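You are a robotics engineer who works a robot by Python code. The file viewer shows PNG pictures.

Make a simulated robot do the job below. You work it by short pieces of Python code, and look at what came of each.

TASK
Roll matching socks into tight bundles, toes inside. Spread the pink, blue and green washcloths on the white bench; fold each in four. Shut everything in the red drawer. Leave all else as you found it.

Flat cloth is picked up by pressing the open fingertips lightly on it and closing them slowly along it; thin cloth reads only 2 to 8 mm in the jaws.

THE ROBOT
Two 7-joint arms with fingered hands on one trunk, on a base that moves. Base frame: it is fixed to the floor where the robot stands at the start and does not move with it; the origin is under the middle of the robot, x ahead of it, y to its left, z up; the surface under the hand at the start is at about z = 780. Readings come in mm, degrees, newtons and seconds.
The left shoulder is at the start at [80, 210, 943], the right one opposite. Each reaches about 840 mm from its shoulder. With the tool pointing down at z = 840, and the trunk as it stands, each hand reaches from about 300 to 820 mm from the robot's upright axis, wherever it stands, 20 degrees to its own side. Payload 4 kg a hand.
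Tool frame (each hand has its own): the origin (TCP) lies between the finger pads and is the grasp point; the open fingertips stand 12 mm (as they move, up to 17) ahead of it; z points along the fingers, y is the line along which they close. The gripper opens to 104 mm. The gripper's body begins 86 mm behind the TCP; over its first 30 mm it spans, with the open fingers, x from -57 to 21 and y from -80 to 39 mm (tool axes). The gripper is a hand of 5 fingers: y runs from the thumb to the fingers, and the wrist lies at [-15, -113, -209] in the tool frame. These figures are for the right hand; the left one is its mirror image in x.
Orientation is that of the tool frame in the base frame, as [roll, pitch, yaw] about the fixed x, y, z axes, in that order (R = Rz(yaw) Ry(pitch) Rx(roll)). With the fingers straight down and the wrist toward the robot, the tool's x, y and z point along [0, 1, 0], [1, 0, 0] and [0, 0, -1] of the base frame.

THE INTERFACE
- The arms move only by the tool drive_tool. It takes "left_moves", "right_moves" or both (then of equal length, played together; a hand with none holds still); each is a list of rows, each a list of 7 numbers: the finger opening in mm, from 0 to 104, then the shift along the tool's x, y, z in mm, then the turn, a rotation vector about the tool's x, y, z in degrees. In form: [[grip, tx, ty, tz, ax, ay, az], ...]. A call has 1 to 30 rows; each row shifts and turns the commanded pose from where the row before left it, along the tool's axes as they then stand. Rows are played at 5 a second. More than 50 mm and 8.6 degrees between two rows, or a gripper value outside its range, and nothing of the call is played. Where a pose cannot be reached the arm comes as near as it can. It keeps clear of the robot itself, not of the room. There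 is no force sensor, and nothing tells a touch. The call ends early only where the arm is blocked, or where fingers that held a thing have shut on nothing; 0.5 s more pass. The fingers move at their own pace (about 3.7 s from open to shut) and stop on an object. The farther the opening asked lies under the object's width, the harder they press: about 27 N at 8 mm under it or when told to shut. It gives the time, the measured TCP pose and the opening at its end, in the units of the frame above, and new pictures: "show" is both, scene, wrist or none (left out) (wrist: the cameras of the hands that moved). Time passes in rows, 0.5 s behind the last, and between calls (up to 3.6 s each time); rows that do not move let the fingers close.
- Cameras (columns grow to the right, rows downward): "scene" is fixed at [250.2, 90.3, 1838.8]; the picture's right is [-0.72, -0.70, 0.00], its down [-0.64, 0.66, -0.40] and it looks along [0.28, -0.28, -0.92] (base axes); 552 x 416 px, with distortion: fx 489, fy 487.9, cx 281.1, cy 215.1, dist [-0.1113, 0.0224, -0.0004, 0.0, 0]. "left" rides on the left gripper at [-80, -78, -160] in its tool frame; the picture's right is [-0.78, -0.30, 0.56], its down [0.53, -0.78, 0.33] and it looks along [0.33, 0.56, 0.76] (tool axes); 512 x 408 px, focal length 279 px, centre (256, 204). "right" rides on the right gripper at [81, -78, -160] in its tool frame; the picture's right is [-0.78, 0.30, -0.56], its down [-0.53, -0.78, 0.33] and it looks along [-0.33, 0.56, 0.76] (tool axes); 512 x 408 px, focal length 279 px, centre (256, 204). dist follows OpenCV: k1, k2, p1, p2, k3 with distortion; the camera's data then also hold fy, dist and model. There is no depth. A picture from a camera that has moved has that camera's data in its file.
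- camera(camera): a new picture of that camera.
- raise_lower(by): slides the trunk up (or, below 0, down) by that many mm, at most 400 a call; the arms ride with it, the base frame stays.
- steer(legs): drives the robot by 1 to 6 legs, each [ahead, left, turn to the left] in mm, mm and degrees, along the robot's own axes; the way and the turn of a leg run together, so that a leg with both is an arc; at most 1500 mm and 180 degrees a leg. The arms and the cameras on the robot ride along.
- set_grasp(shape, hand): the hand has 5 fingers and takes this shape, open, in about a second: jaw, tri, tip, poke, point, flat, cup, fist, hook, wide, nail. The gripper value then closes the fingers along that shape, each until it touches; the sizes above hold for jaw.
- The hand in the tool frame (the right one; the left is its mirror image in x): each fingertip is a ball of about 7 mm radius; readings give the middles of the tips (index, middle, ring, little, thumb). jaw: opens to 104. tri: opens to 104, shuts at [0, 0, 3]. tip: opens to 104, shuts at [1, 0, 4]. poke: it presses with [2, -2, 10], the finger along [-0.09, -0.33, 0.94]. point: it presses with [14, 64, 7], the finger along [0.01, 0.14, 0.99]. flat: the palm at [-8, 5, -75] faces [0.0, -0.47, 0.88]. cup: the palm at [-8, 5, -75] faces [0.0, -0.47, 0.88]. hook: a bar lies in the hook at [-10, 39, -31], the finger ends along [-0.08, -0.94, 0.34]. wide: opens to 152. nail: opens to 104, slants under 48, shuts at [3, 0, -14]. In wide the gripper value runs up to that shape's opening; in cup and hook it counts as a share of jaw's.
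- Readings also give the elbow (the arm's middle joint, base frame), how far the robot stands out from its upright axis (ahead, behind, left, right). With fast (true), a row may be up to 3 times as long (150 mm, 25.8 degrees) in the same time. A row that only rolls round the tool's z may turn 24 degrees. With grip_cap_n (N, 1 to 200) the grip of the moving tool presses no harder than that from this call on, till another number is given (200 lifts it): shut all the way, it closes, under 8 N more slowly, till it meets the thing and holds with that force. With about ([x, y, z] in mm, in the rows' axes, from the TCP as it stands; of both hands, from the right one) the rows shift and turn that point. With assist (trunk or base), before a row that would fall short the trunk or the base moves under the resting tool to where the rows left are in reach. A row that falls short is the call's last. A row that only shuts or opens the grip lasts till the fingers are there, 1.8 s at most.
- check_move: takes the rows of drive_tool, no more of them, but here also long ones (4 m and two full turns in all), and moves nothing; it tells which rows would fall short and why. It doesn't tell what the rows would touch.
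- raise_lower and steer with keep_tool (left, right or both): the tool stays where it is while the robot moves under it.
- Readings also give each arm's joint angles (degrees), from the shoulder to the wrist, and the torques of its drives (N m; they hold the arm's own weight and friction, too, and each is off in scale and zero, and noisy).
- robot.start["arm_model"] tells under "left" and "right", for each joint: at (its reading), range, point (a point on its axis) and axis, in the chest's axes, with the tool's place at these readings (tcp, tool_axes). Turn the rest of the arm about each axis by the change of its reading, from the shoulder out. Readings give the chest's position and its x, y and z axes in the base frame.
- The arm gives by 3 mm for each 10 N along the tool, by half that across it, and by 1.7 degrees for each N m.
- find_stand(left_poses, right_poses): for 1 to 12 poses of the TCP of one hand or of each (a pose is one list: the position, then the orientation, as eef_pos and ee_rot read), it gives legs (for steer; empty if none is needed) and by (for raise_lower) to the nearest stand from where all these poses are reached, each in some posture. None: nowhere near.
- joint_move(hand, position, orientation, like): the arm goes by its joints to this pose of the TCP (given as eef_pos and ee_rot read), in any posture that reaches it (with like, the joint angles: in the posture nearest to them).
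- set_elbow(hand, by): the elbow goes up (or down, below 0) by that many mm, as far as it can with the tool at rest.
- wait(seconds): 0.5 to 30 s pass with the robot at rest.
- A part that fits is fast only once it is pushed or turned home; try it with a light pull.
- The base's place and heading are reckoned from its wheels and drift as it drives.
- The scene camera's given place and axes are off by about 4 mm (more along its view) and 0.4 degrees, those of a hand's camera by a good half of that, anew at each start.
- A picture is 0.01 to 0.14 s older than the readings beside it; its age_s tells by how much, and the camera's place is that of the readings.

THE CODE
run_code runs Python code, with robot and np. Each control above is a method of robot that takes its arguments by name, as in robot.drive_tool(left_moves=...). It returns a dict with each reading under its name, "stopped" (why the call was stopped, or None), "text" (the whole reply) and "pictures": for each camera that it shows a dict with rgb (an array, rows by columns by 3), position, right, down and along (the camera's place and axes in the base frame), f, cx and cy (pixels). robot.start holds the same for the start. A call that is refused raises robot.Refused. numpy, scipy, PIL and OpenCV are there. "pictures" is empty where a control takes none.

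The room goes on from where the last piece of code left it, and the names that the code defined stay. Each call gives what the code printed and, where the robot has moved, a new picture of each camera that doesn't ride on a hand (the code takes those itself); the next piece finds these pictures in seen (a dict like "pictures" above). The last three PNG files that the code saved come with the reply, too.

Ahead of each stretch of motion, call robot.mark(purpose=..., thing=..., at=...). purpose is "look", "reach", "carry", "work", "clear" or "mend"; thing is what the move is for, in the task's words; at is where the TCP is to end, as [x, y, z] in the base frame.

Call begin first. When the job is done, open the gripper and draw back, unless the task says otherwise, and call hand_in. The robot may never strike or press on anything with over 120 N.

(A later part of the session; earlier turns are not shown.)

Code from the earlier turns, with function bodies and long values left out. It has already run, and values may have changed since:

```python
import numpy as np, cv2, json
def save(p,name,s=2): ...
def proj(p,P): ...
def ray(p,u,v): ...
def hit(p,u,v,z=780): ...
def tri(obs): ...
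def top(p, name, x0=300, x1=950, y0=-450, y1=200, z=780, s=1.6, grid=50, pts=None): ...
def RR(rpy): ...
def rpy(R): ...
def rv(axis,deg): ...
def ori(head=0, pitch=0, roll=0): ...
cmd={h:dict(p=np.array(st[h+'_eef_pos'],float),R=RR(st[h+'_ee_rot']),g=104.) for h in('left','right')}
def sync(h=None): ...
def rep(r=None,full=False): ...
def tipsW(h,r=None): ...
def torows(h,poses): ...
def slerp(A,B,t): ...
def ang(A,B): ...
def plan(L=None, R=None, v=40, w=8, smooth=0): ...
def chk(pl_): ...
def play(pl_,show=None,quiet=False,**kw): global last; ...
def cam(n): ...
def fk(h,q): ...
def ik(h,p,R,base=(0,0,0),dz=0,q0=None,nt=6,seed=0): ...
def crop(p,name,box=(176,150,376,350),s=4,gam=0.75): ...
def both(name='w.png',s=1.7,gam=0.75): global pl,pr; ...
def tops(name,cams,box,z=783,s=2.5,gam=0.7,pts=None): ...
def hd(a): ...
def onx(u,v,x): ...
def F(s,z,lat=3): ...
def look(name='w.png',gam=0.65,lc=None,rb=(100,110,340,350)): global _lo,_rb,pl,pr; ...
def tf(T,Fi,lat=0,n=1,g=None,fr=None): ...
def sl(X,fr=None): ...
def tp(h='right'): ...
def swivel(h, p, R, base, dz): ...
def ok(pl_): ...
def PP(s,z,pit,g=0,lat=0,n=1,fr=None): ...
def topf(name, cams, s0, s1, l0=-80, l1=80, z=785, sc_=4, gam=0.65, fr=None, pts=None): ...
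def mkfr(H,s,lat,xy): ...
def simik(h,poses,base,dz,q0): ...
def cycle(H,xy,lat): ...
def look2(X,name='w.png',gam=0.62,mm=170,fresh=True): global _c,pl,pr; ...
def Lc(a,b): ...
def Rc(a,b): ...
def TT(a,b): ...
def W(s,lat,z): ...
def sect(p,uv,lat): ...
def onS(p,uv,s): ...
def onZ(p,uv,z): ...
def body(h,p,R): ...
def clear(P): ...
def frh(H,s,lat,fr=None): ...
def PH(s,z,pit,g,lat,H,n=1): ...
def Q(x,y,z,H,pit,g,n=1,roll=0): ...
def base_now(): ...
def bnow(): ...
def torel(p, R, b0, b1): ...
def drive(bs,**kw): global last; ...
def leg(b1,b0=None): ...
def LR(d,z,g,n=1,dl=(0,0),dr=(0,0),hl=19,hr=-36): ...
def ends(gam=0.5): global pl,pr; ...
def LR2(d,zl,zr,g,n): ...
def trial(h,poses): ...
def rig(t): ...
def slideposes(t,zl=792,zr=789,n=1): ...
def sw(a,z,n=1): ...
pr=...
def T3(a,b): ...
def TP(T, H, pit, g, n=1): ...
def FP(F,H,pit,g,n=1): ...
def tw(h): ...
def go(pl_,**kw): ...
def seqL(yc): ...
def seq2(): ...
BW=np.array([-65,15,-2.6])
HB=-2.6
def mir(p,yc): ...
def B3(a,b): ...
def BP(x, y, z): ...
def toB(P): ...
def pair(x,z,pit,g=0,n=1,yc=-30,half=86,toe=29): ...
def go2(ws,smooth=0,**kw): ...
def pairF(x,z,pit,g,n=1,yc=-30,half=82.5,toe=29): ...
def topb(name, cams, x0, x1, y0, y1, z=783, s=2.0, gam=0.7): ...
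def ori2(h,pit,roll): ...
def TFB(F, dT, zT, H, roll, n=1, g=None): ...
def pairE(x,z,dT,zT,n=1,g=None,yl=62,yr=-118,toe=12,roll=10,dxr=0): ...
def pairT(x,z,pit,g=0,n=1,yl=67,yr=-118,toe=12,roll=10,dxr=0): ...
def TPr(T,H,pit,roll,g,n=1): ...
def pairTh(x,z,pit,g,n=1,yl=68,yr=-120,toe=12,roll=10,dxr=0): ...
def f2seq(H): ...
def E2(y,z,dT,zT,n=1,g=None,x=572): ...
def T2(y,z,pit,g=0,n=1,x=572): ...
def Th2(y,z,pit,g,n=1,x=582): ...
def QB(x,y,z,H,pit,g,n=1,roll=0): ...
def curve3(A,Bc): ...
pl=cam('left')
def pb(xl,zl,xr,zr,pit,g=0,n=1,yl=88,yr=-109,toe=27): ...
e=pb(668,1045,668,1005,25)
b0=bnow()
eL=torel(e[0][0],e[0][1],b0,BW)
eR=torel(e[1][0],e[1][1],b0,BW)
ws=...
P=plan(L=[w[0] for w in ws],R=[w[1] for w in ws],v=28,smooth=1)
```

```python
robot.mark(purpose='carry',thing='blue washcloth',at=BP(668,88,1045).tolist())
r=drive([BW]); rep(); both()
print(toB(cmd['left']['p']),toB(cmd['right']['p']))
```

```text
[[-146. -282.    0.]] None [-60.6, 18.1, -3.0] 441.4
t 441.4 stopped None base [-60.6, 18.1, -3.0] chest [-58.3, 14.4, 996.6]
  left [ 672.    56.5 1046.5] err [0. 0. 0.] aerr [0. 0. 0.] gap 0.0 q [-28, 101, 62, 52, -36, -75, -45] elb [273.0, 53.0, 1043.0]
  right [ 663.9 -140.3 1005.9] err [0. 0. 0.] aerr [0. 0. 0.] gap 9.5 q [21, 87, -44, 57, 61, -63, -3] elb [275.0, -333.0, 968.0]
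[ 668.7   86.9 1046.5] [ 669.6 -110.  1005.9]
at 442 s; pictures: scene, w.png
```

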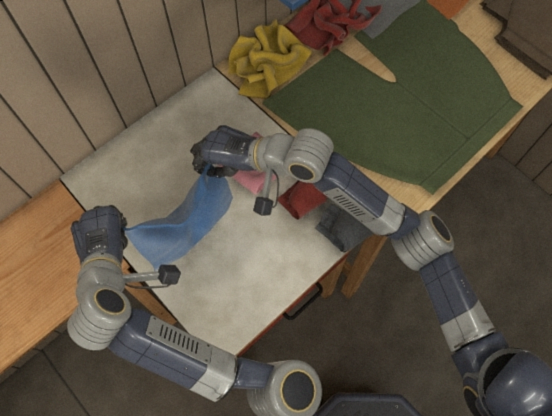

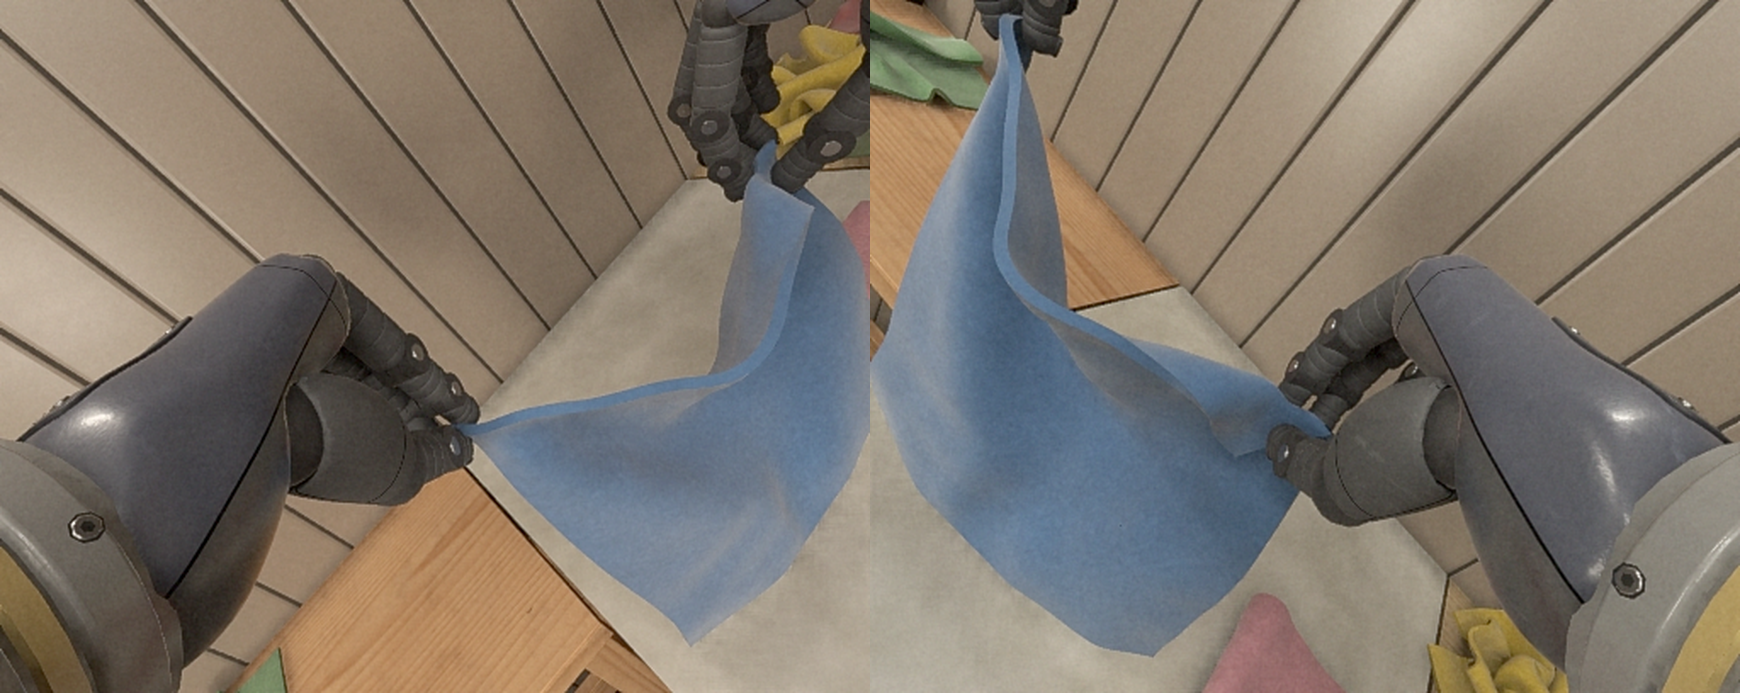

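```python
robot.mark(purpose='work',thing='blue washcloth',at=BP(440,91,842).tolist())
k=dict(yl=91,yr=-114)
ws=[pb(668,1020,668,982,25,**k),pb(650,992,655,957,25,**k),pb(590,940,610,912,25,**k),pb(515,885,548,866,24,**k),pb(445,845,483,834,22,**k)]
P=plan(L=[w[0] for w in ws],R=[w[1] for w in ws],v=26,smooth=1); print(clear(P))
go(P); rep(); both()
topb('t.png',[pl,pr,cam('scene')],350,720,-220,170,z=784,s=1.5)
```

```text
[138, 141, 141, 141, 141, 141, 141, 141, 141, 140, 140, 140, 139, 138, 137, 137]
   left tips [[451, 62, 841], [455, 81, 842], [463, 96, 845], [467, 111, 857], [445, 74, 838]] gap 0.0 err [ 0.1  0.7 -0.2] q [-64, 71, 78, 119, -21, -90, -67] elb [120.0, -46.0, 893.0] t 445.5
   right tips [[485, -124, 835], [493, -141, 836], [494, -158, 838], [498, -172, 849], [472, -136, 831]] gap 9.6 err [0.1 0.4 0.3] q [47, 50, -58, 111, 43, -69, 11] elb [140.0, -378.0, 795.0] t 445.5
t 445.5 stopped None base [-60.6, 18.1, -3.0] chest [-59.3, 14.6, 995.9]
  left [448.8  71.4 844.8] err [ 0.1  0.7 -0.2] aerr [-0.  -0.2 -0.3] gap 0.0 q [-64, 71, 78, 119, -21, -90, -67] elb [120.0, -46.0, 893.0]
  right [ 477.4 -135.4  834.3] err [0.1 0.4 0.3] aerr [ 0.1 -0.2 -0. ] gap 9.6 q [47, 50, -58, 111, 43, -69, 11] elb [140.0, -378.0, 795.0]
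at 446 s; pictures: scene, w.png, t.png
```

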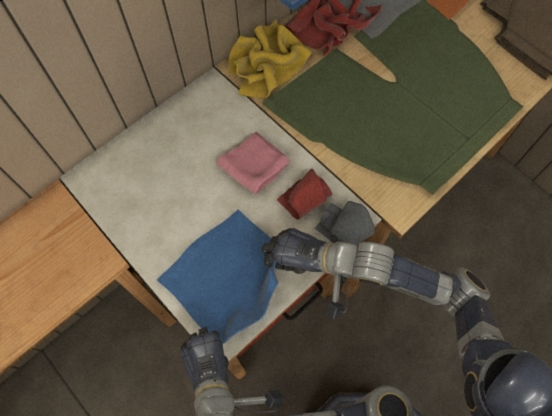

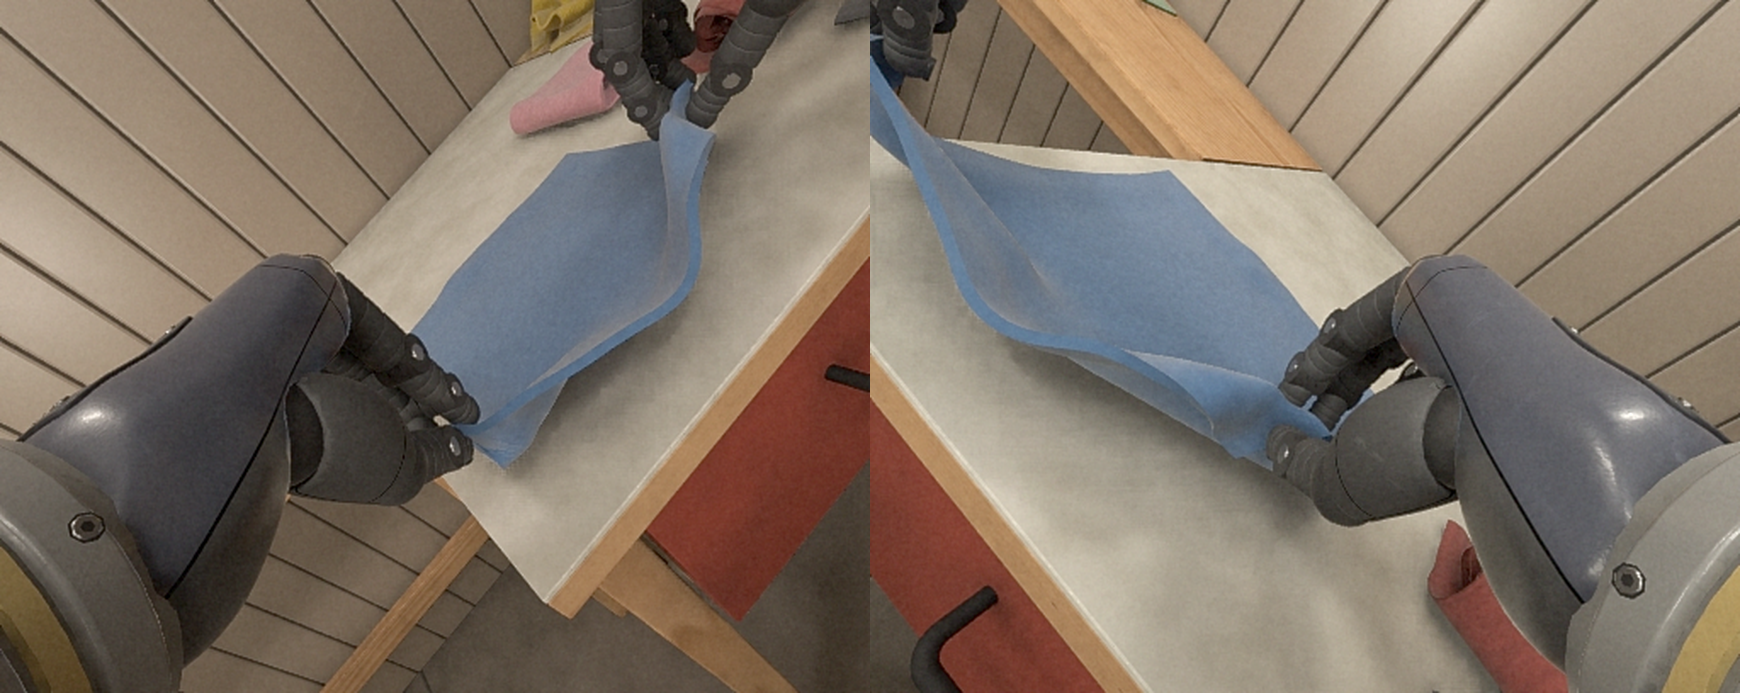

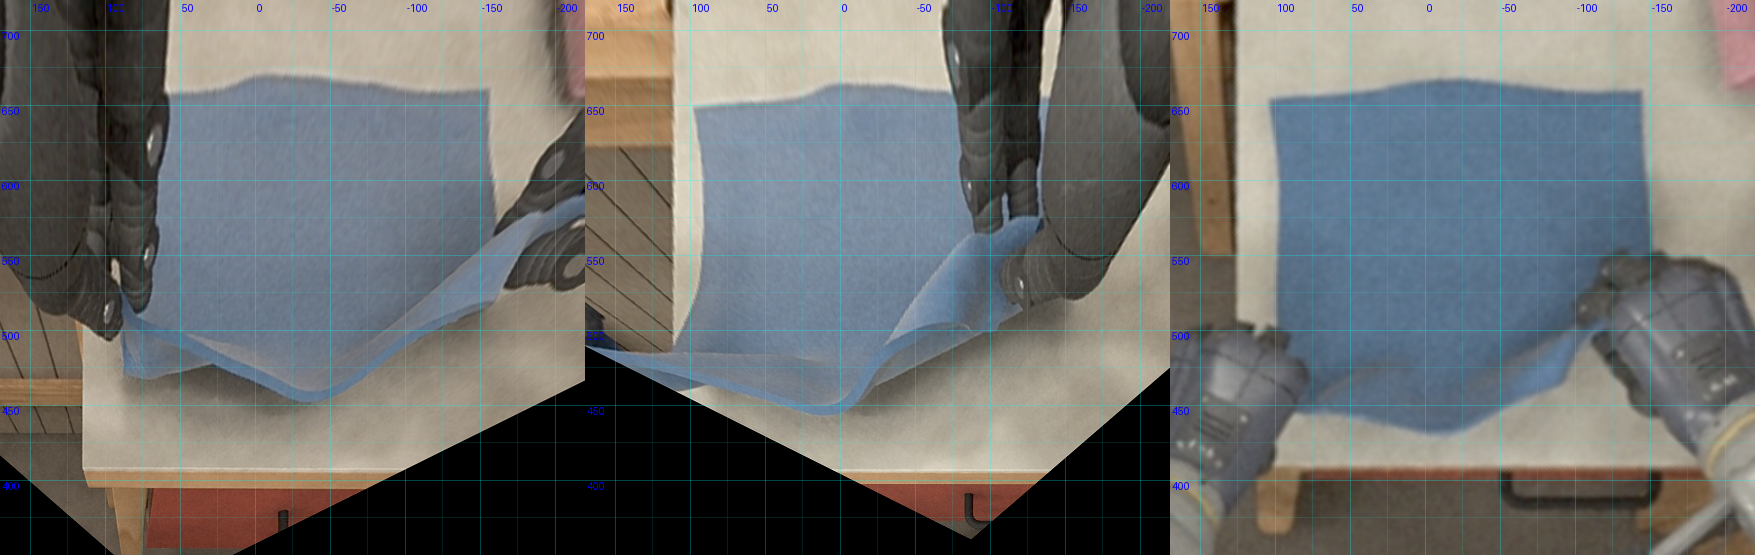

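```python
robot.mark(purpose='work',thing='blue washcloth',at=BP(366,91,800).tolist())
k=dict(yl=91,yr=-116)
ws=[pb(402,826,442,821,14,**k),pb(366,800,407,803,6,**k)]
P=plan(L=[w[0] for w in ws],R=[w[1] for w in ws],v=20,smooth=1); print(clear(P))
go(P); rep(); both()
topb('t.png',[pl,pr,cam('scene')],330,700,-220,170,z=784,s=1.5)
```

```text
[132, 128, 123, 117, 111, 105]
   left tips [[371, 66, 795], [375, 85, 797], [384, 99, 800], [391, 112, 813], [365, 78, 795]] gap 0.0 err [0.  0.2 0.2] q [-73, 67, 77, 126, -36, -96, -62] elb [75.0, -49.0, 874.0] t 447.3
   right tips [[408, -125, 800], [415, -139, 800], [417, -159, 802], [424, -171, 814], [392, -136, 800]] gap 8.2 err [-0.2 -0.5 -0.7] q [47, 53, -62, 118, 47, -88, 19] elb [145.0, -388.0, 808.0] t 447.3
t 447.3 stopped None base [-60.6, 18.1, -3.0] chest [-59.7, 14.5, 996.3]
  left [369.8  74.5 800.2] err [0.  0.2 0.2] aerr [-0. -0. -0.] gap 0.0 q [-73, 67, 77, 126, -36, -96, -62] elb [75.0, -49.0, 874.0]
  right [ 401.1 -134.8  802.3] err [-0.2 -0.5 -0.7] aerr [-0.1  0.3  0.2] gap 8.2 q [47, 53, -62, 118, 47, -88, 19] elb [145.0, -388.0, 808.0]
at 447 s; pictures: scene, w.png, t.png
```

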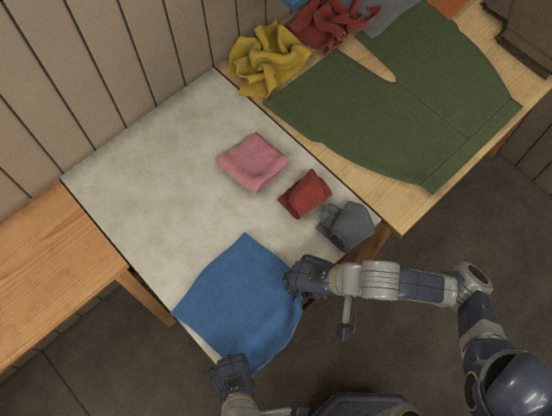

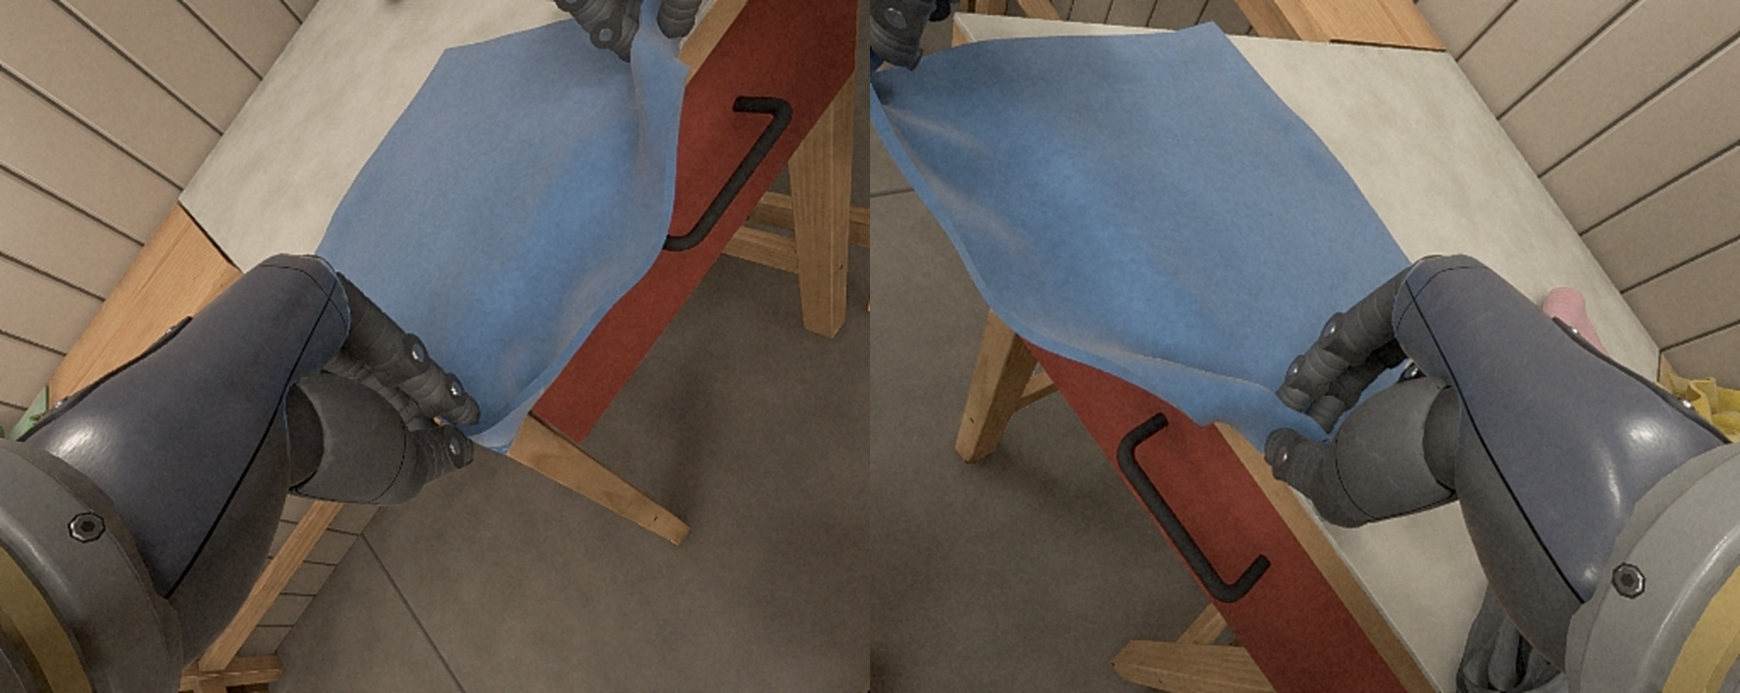

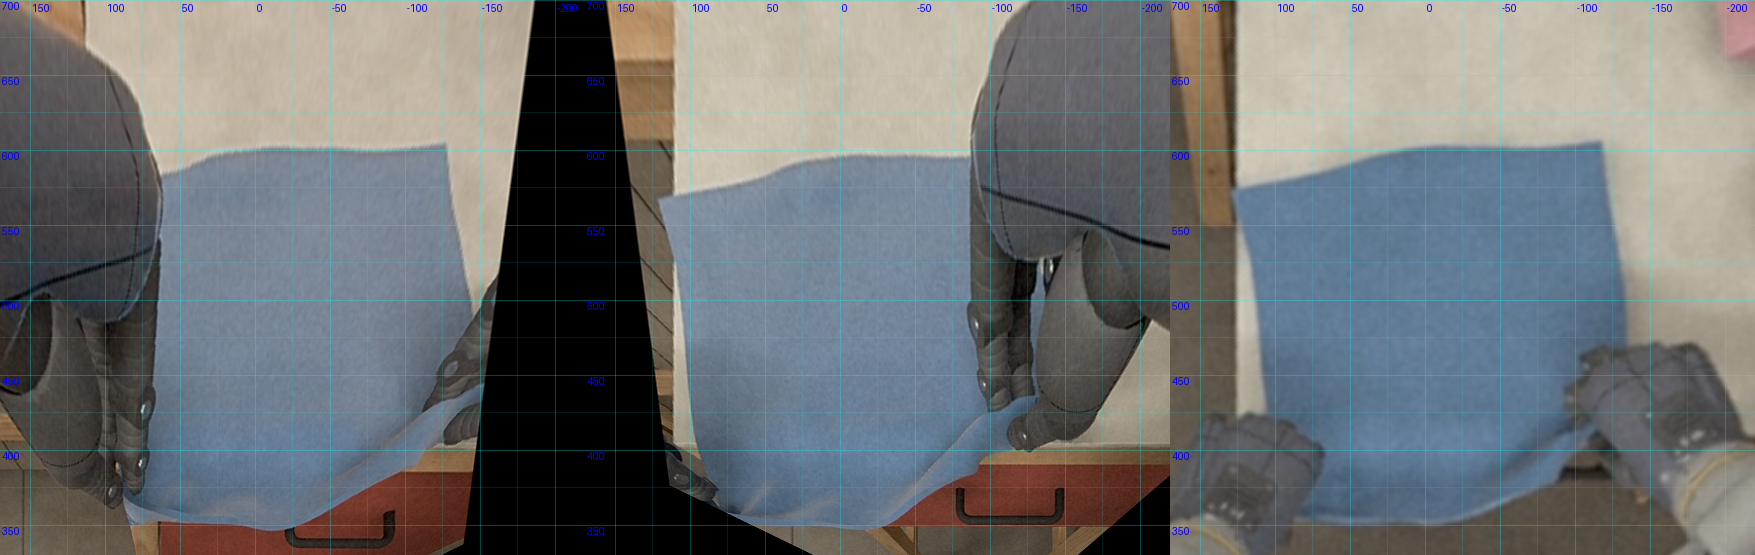

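```python
robot.mark(purpose='clear',thing='blue washcloth',at=BP(365,88,815).tolist())
ws=[((None,None,0,1),(BP(397,-118,802),ori(HB+27,6),0,1)),
    (FP(BP(372,87,797),HB-27,6,34,4),FP(BP(405,-115,800),HB+27,6,44,4)),
    (FP(BP(372,87,797),HB-27,6,34,2),FP(BP(405,-115,800),HB+27,6,44,2))]
go2(ws); rep(); both()
topb('t.png',[pl,pr,cam('scene')],330,700,-220,170,z=784,s=1.5)
```

```text
rows 7 clear 105
   left tips [[373, 65, 797], [381, 80, 797], [390, 95, 800], [398, 105, 813], [334, 94, 793]] gap 35.0 err [ 0.4  0.2 -0.1] q [-74, 66, 78, 129, -35, -98, -64] elb [70.0, -48.0, 869.0] t 449.0
   right tips [[396, -127, 800], [403, -142, 799], [411, -157, 803], [417, -170, 815], [345, -157, 795]] gap 43.1 err [-0.4  0.7 -0.3] q [52, 50, -62, 124, 47, -90, 18] elb [122.0, -391.0, 796.0] t 449.0
t 449.0 stopped None base [-60.6, 18.1, -3.0] chest [-59.9, 14.5, 996.3]
  left [354.9  82.2 798.2] err [ 0.4  0.2 -0.1] aerr [-0. -0. -0.] gap 35.0 q [-74, 66, 78, 129, -35, -98, -64] elb [70.0, -48.0, 869.0]
  right [ 372.3 -144.6  800.4] err [-0.4  0.7 -0.3] aerr [-0.1  0.2  0.2] gap 43.1 q [52, 50, -62, 124, 47, -90, 18] elb [122.0, -391.0, 796.0]
at 450 s; pictures: scene, w.png, t.png
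```

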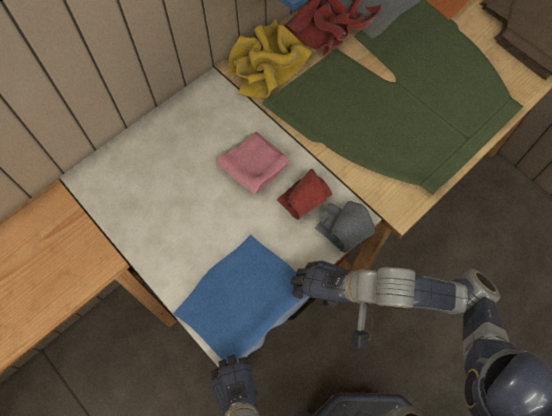

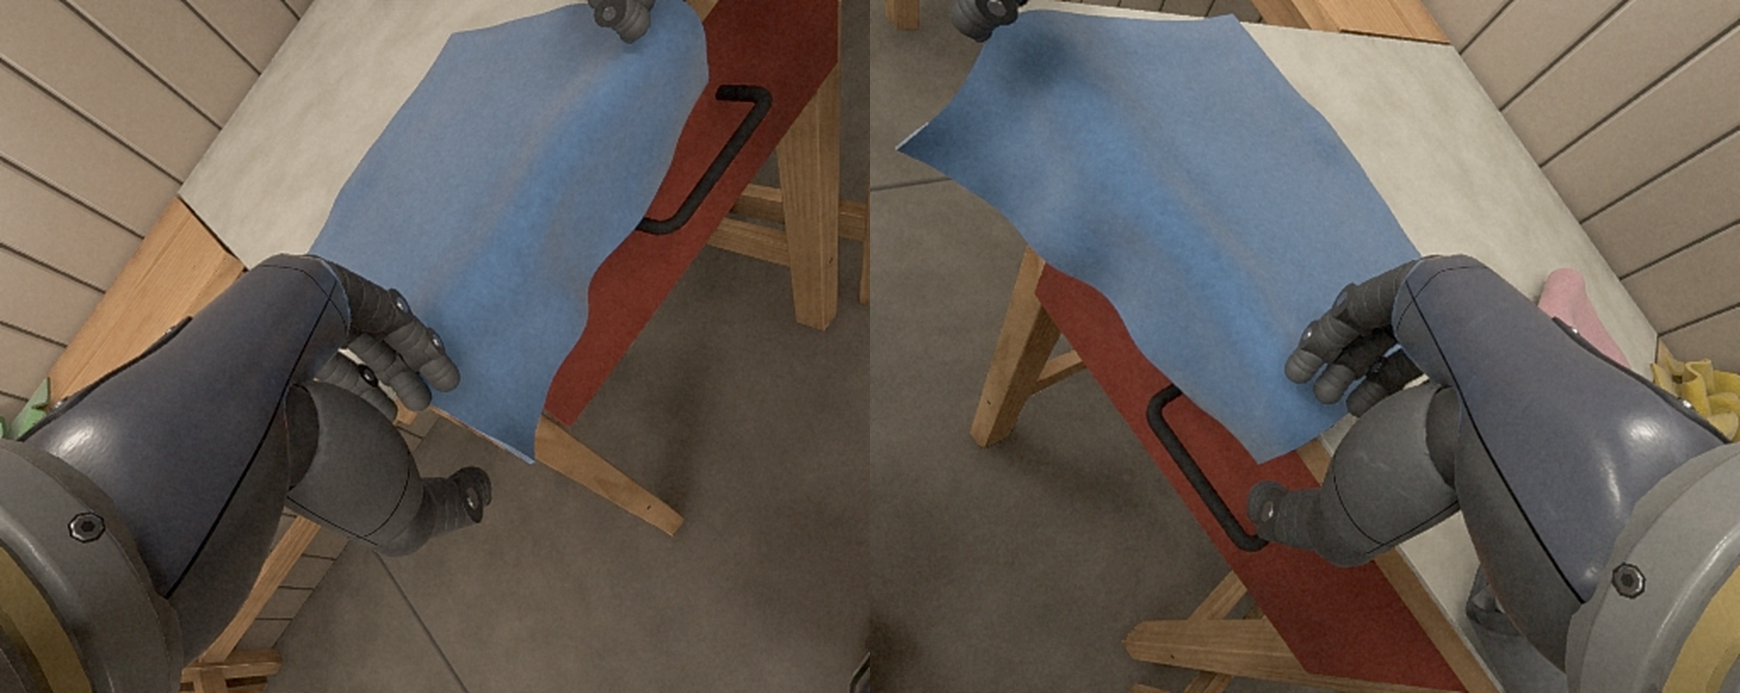

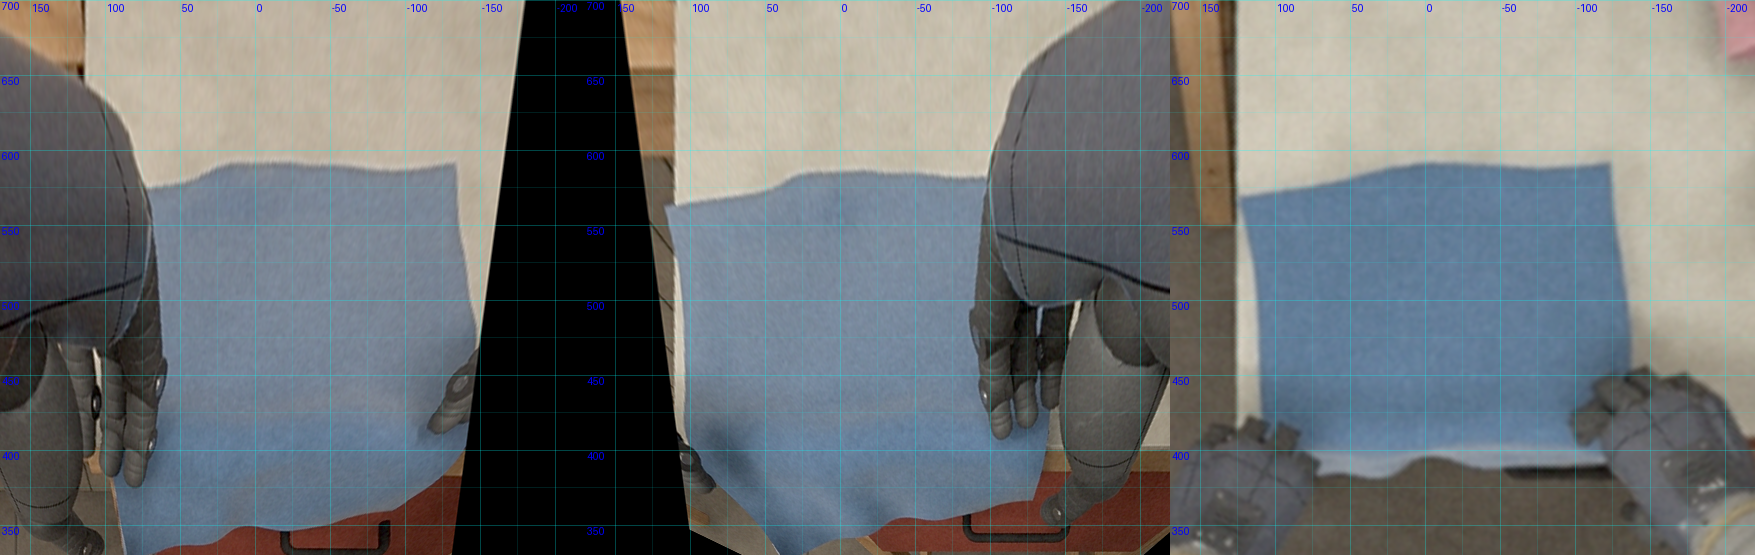

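```python
def pf(l,r,z,pit=-8,g=24,n=1,toe=15,dh=0):
    return FP(BP(l[0],l[1],z),HB-toe+dh,pit,g,n),FP(BP(r[0],r[1],z),HB+toe+dh,pit,g,n)
robot.mark(purpose='work',thing='blue washcloth',at=BP(612,66,793).tolist())
ws=[pf((400,86),(425,-113),822,2,32,2,toe=24),pf((470,82),(490,-106),822,-5,26,2,toe=20,dh=2),pf((528,78),(548,-101),806,n=2,toe=17,dh=4),pf((532,78),(552,-100),790,n=2,toe=17,dh=4),
    pf((629,64),(631,-115),790,n=7,toe=16)]
P=plan(L=[w[0] for w in ws],R=[w[1] for w in ws]); print(clear(P)); assert min(clear(P))>8
go(P); rep(); both()
topb('t.png',[pl,pr,cam('scene')],330,700,-220,170,z=784,s=1.5)
```

```text
[106, 92, 68, 46, 33, 20, 19, 19, 18, 18, 17, 16, 16, 16, 15]
   left tips [[629, 30, 790], [634, 46, 792], [642, 62, 795], [650, 74, 806], [595, 48, 796]] gap 25.3 err [0.1 0.1 1. ] q [-35, 82, 66, 49, -55, -77, -26] elb [252.0, 26.0, 948.0] t 453.7
   right tips [[623, -137, 790], [627, -153, 790], [632, -169, 794], [639, -184, 806], [587, -152, 797]] gap 26.0 err [-0.8  0.7  0.7] q [16, 77, -54, 53, 51, -80, 10] elb [276.0, -309.0, 918.0] t 453.7
t 453.7 stopped None base [-60.6, 18.1, -3.0] chest [-58.8, 14.9, 996.4]
  left [614.   41.3 797.4] err [0.1 0.1 1. ] aerr [0.  0.3 0.1] gap 25.3 q [-35, 82, 66, 49, -55, -77, -26] elb [252.0, 26.0, 948.0]
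  right [ 606.5 -147.   797.1] err [-0.8  0.7  0.7] aerr [-0.2  0.3 -0.2] gap 26.0 q [16, 77, -54, 53, 51, -80, 10] elb [276.0, -309.0, 918.0]
at 454 s; pictures: scene, w.png, t.png
```

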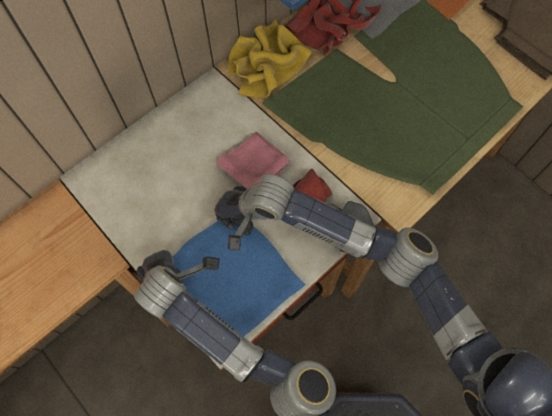

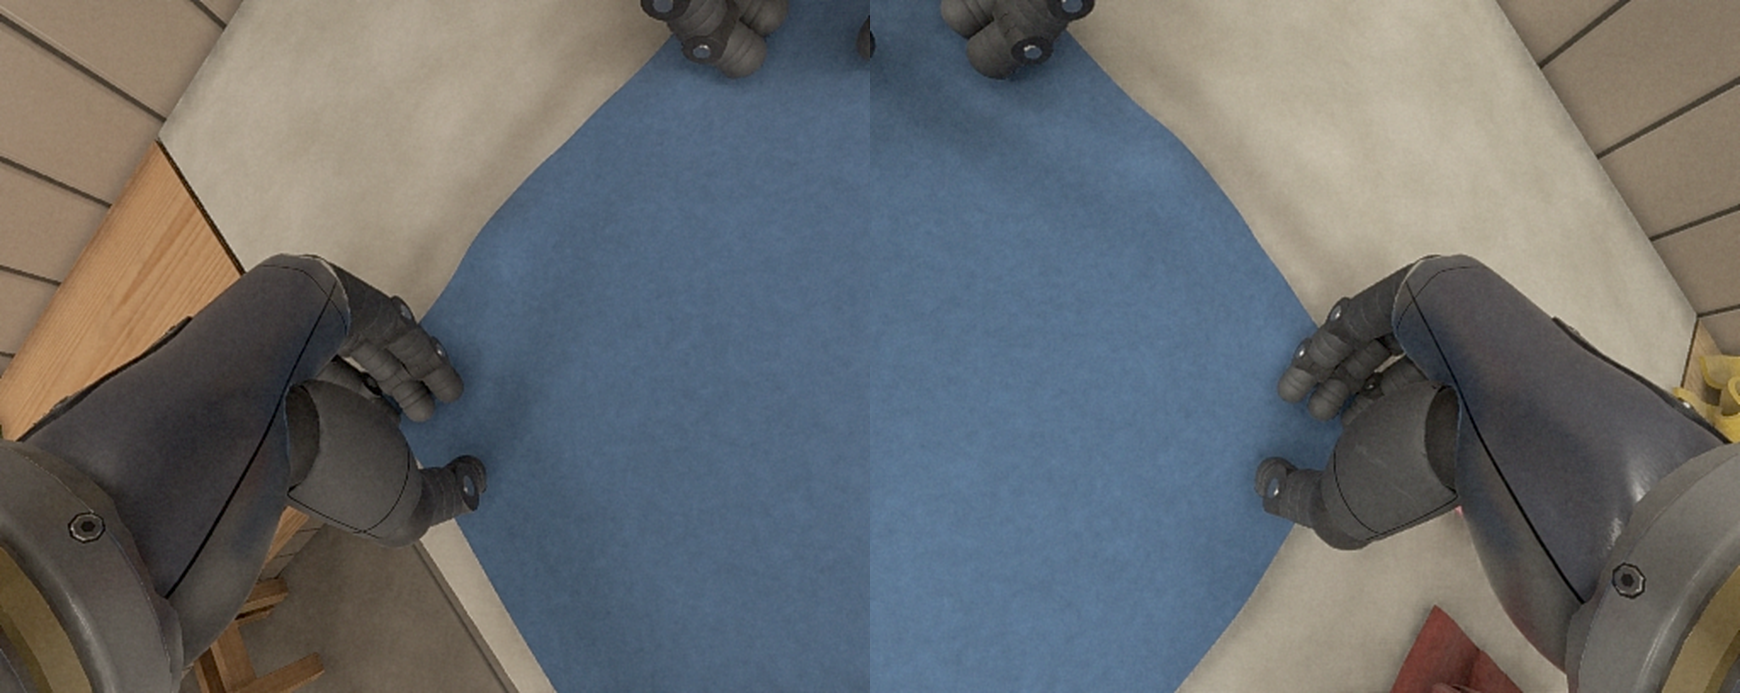

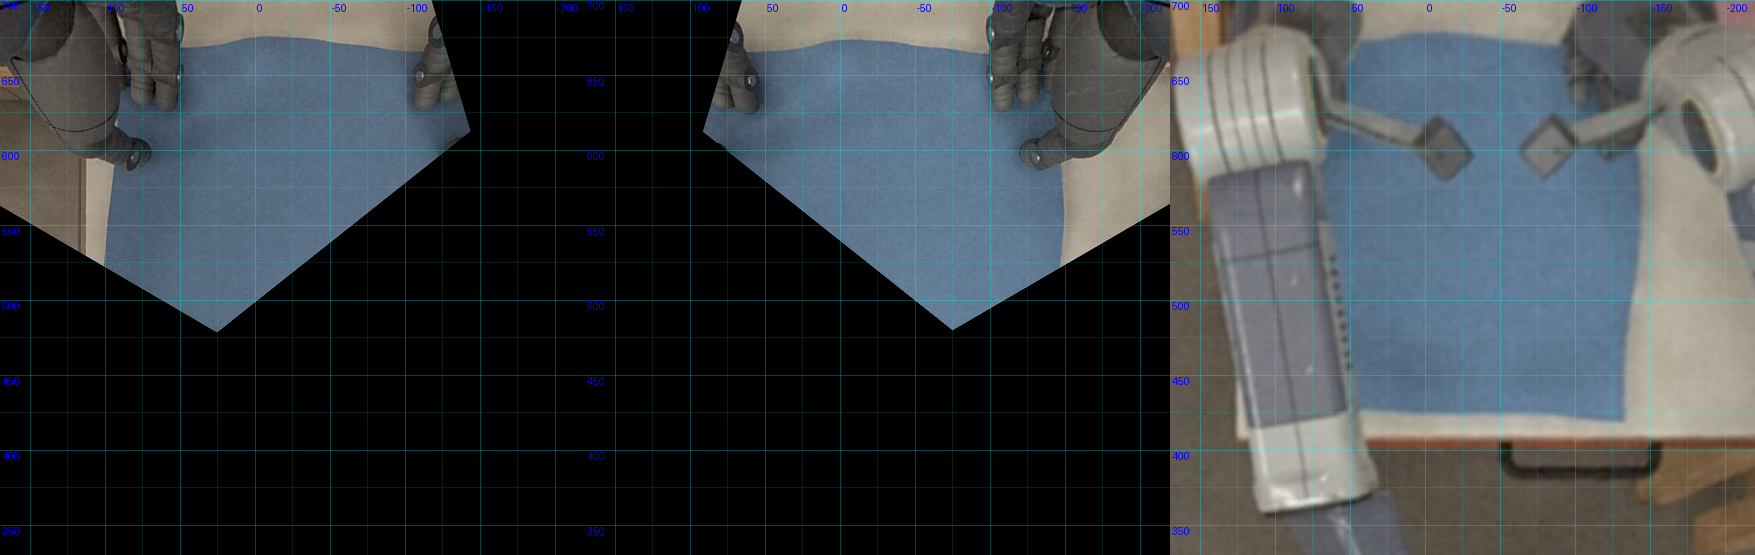

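```python
robot.mark(purpose='reach',thing='blue washcloth',at=BP(440,72,815).tolist())
ws=[pf((622,65),(624,-115),815,n=2,toe=17),pairE(540,835,55,838,2,yl=69,yr=-111,toe=15,roll=6),pairE(466,812,60,812,3,yl=70,yr=-109)]
P=plan(L=[w[0] for w in ws],R=[w[1] for w in ws],smooth=1); print(clear(P)); assert min(clear(P))>8
go(P); rep(); both()
topb('t.png',[pl,pr,cam('scene')],330,700,-220,170,z=784,s=1.5)
```

```text
[17, 20, 33, 47, 60, 66, 71, 76]
   left tips [[466, 44, 812], [472, 59, 809], [477, 77, 810], [482, 92, 819], [411, 65, 811]] gap 44.4 err [ 0.1  0.6 -0.7] q [-64, 75, 74, 108, -45, -90, -43] elb [127.0, -50.0, 914.0] t 455.9
   right tips [[460, -123, 812], [461, -140, 809], [465, -157, 810], [470, -174, 819], [401, -140, 811]] gap 43.4 err [-0.3  0.6 -0.6] q [41, 56, -56, 110, 47, -92, 34] elb [173.0, -378.0, 822.0] t 455.9
t 455.9 stopped None base [-60.6, 18.1, -3.0] chest [-58.9, 14.6, 996.7]
  left [440.3  57.5 814.5] err [ 0.1  0.6 -0.7] aerr [ 0.1  0.3 -0.1] gap 44.4 q [-64, 75, 74, 108, -45, -90, -43] elb [127.0, -50.0, 914.0]
  right [ 431.2 -134.9  814.6] err [-0.3  0.6 -0.6] aerr [-0.2 -0.1 -0.1] gap 43.4 q [41, 56, -56, 110, 47, -92, 34] elb [173.0, -378.0, 822.0]
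at 456 s; pictures: scene, w.png, t.png
```

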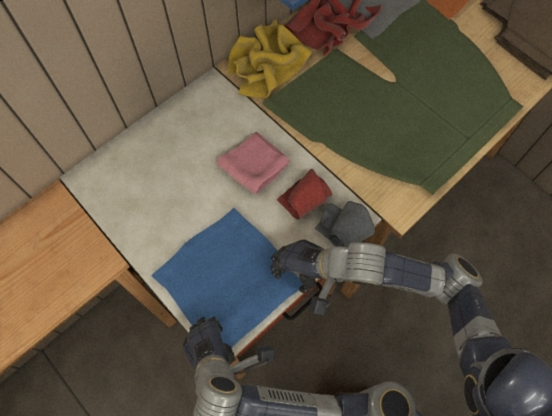

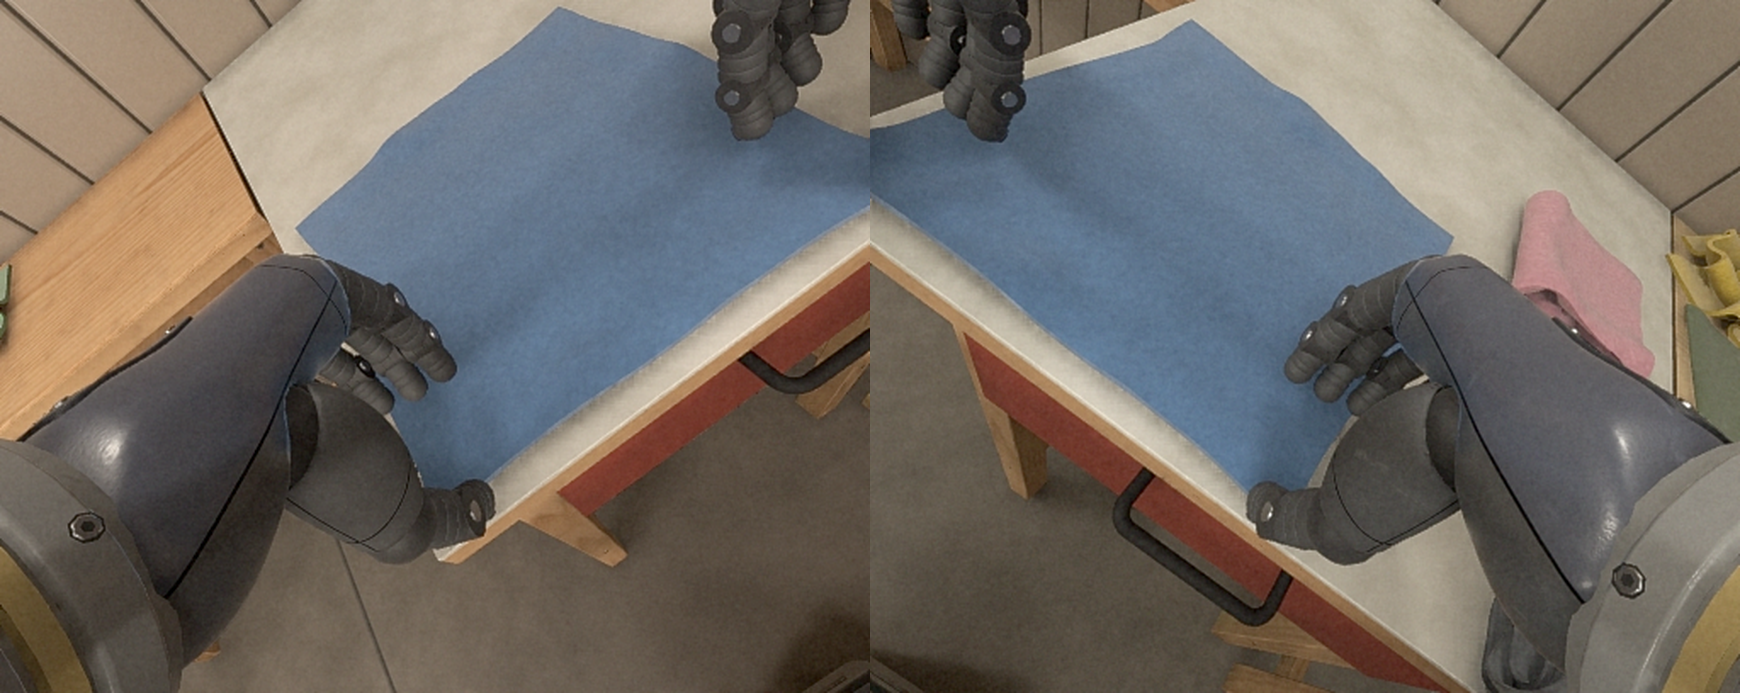

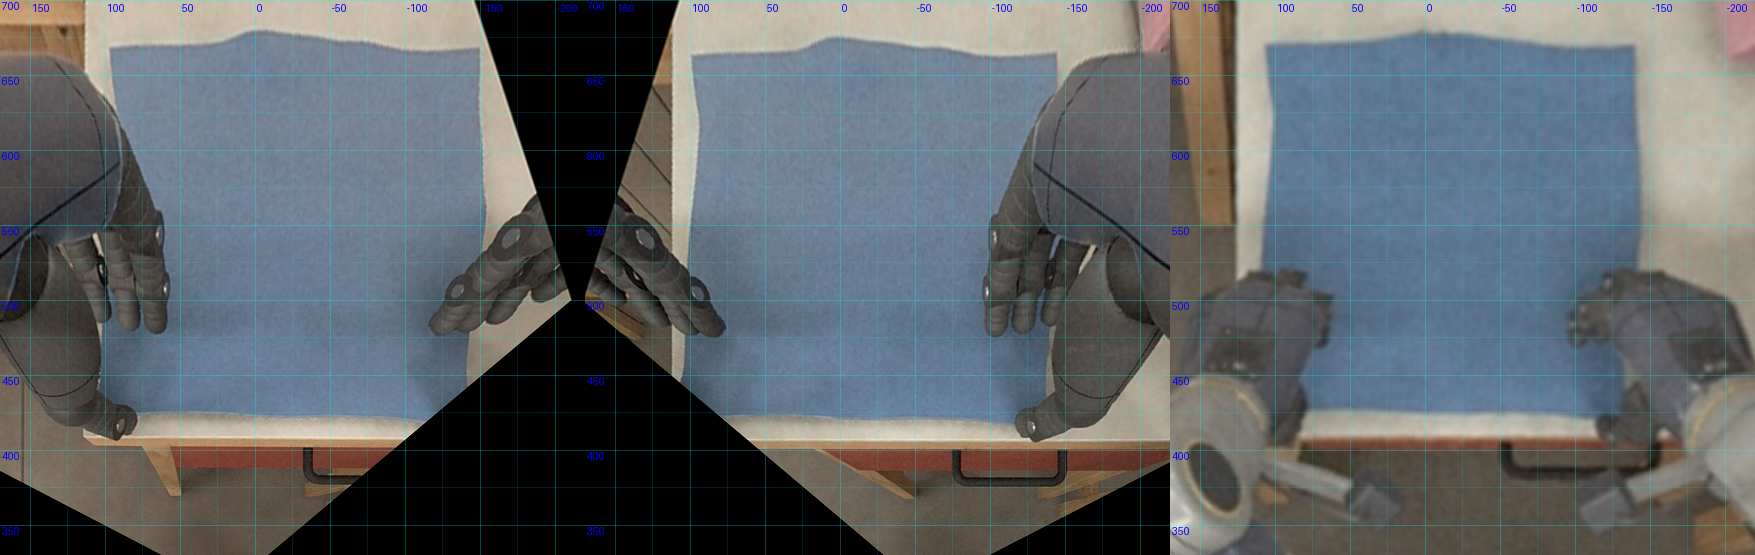

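```python
robot.mark(purpose='reach',thing='blue washcloth',at=BP(415,66,780).tolist())
k=dict(yl=65,yr=-114)
ws=[pairE(466,791.3,60,800,3,yl=70,yr=-109,dxr=-4),pairE(445,791.3,60,795,3,yl=67,yr=-112,dxr=-2),pairE(430,791.3,60,772,3,**k),pairE(430,791.3,46,761,2,**k),pairE(430,791.3,34,761,3,**k)]
go2(ws); rep(); both()
topb('t.png',[pl,pr,cam('scene')],330,700,-220,170,z=784,s=1.5)
```

```text
rows 14 clear 66
   left tips [[428, 41, 791], [437, 56, 792], [439, 71, 790], [438, 91, 797], [401, 53, 765]] gap 31.9 err [-0.4  0.5 -0.1] q [-99, 50, 117, 125, 32, -55, -70] elb [-37.9, -5.0, 811.0] t 459.4
   right tips [[417, -128, 791], [425, -143, 791], [427, -161, 789], [423, -178, 796], [394, -138, 768]] gap 28.8 err [-1.5  0.6  0.9] q [107, 29, -120, 126, 15, -28, 18] elb [-62.0, -338.0, 739.9] t 459.4
t 459.4 stopped None base [-60.6, 18.1, -3.0] chest [-61.1, 14.7, 997.0]
  left [414.1  51.3 778.7] err [-0.4  0.5 -0.1] aerr [0.2 0.2 0.1] gap 31.9 q [-99, 50, 117, 125, 32, -55, -70] elb [-37.9, -5.0, 811.0]
  right [ 404.5 -136.5  779.7] err [-1.5  0.6  0.9] aerr [ 0.2 -0.1 -0.1] gap 28.8 q [107, 29, -120, 126, 15, -28, 18] elb [-62.0, -338.0, 739.9]
at 459 s; pictures: scene, w.png, t.png
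```

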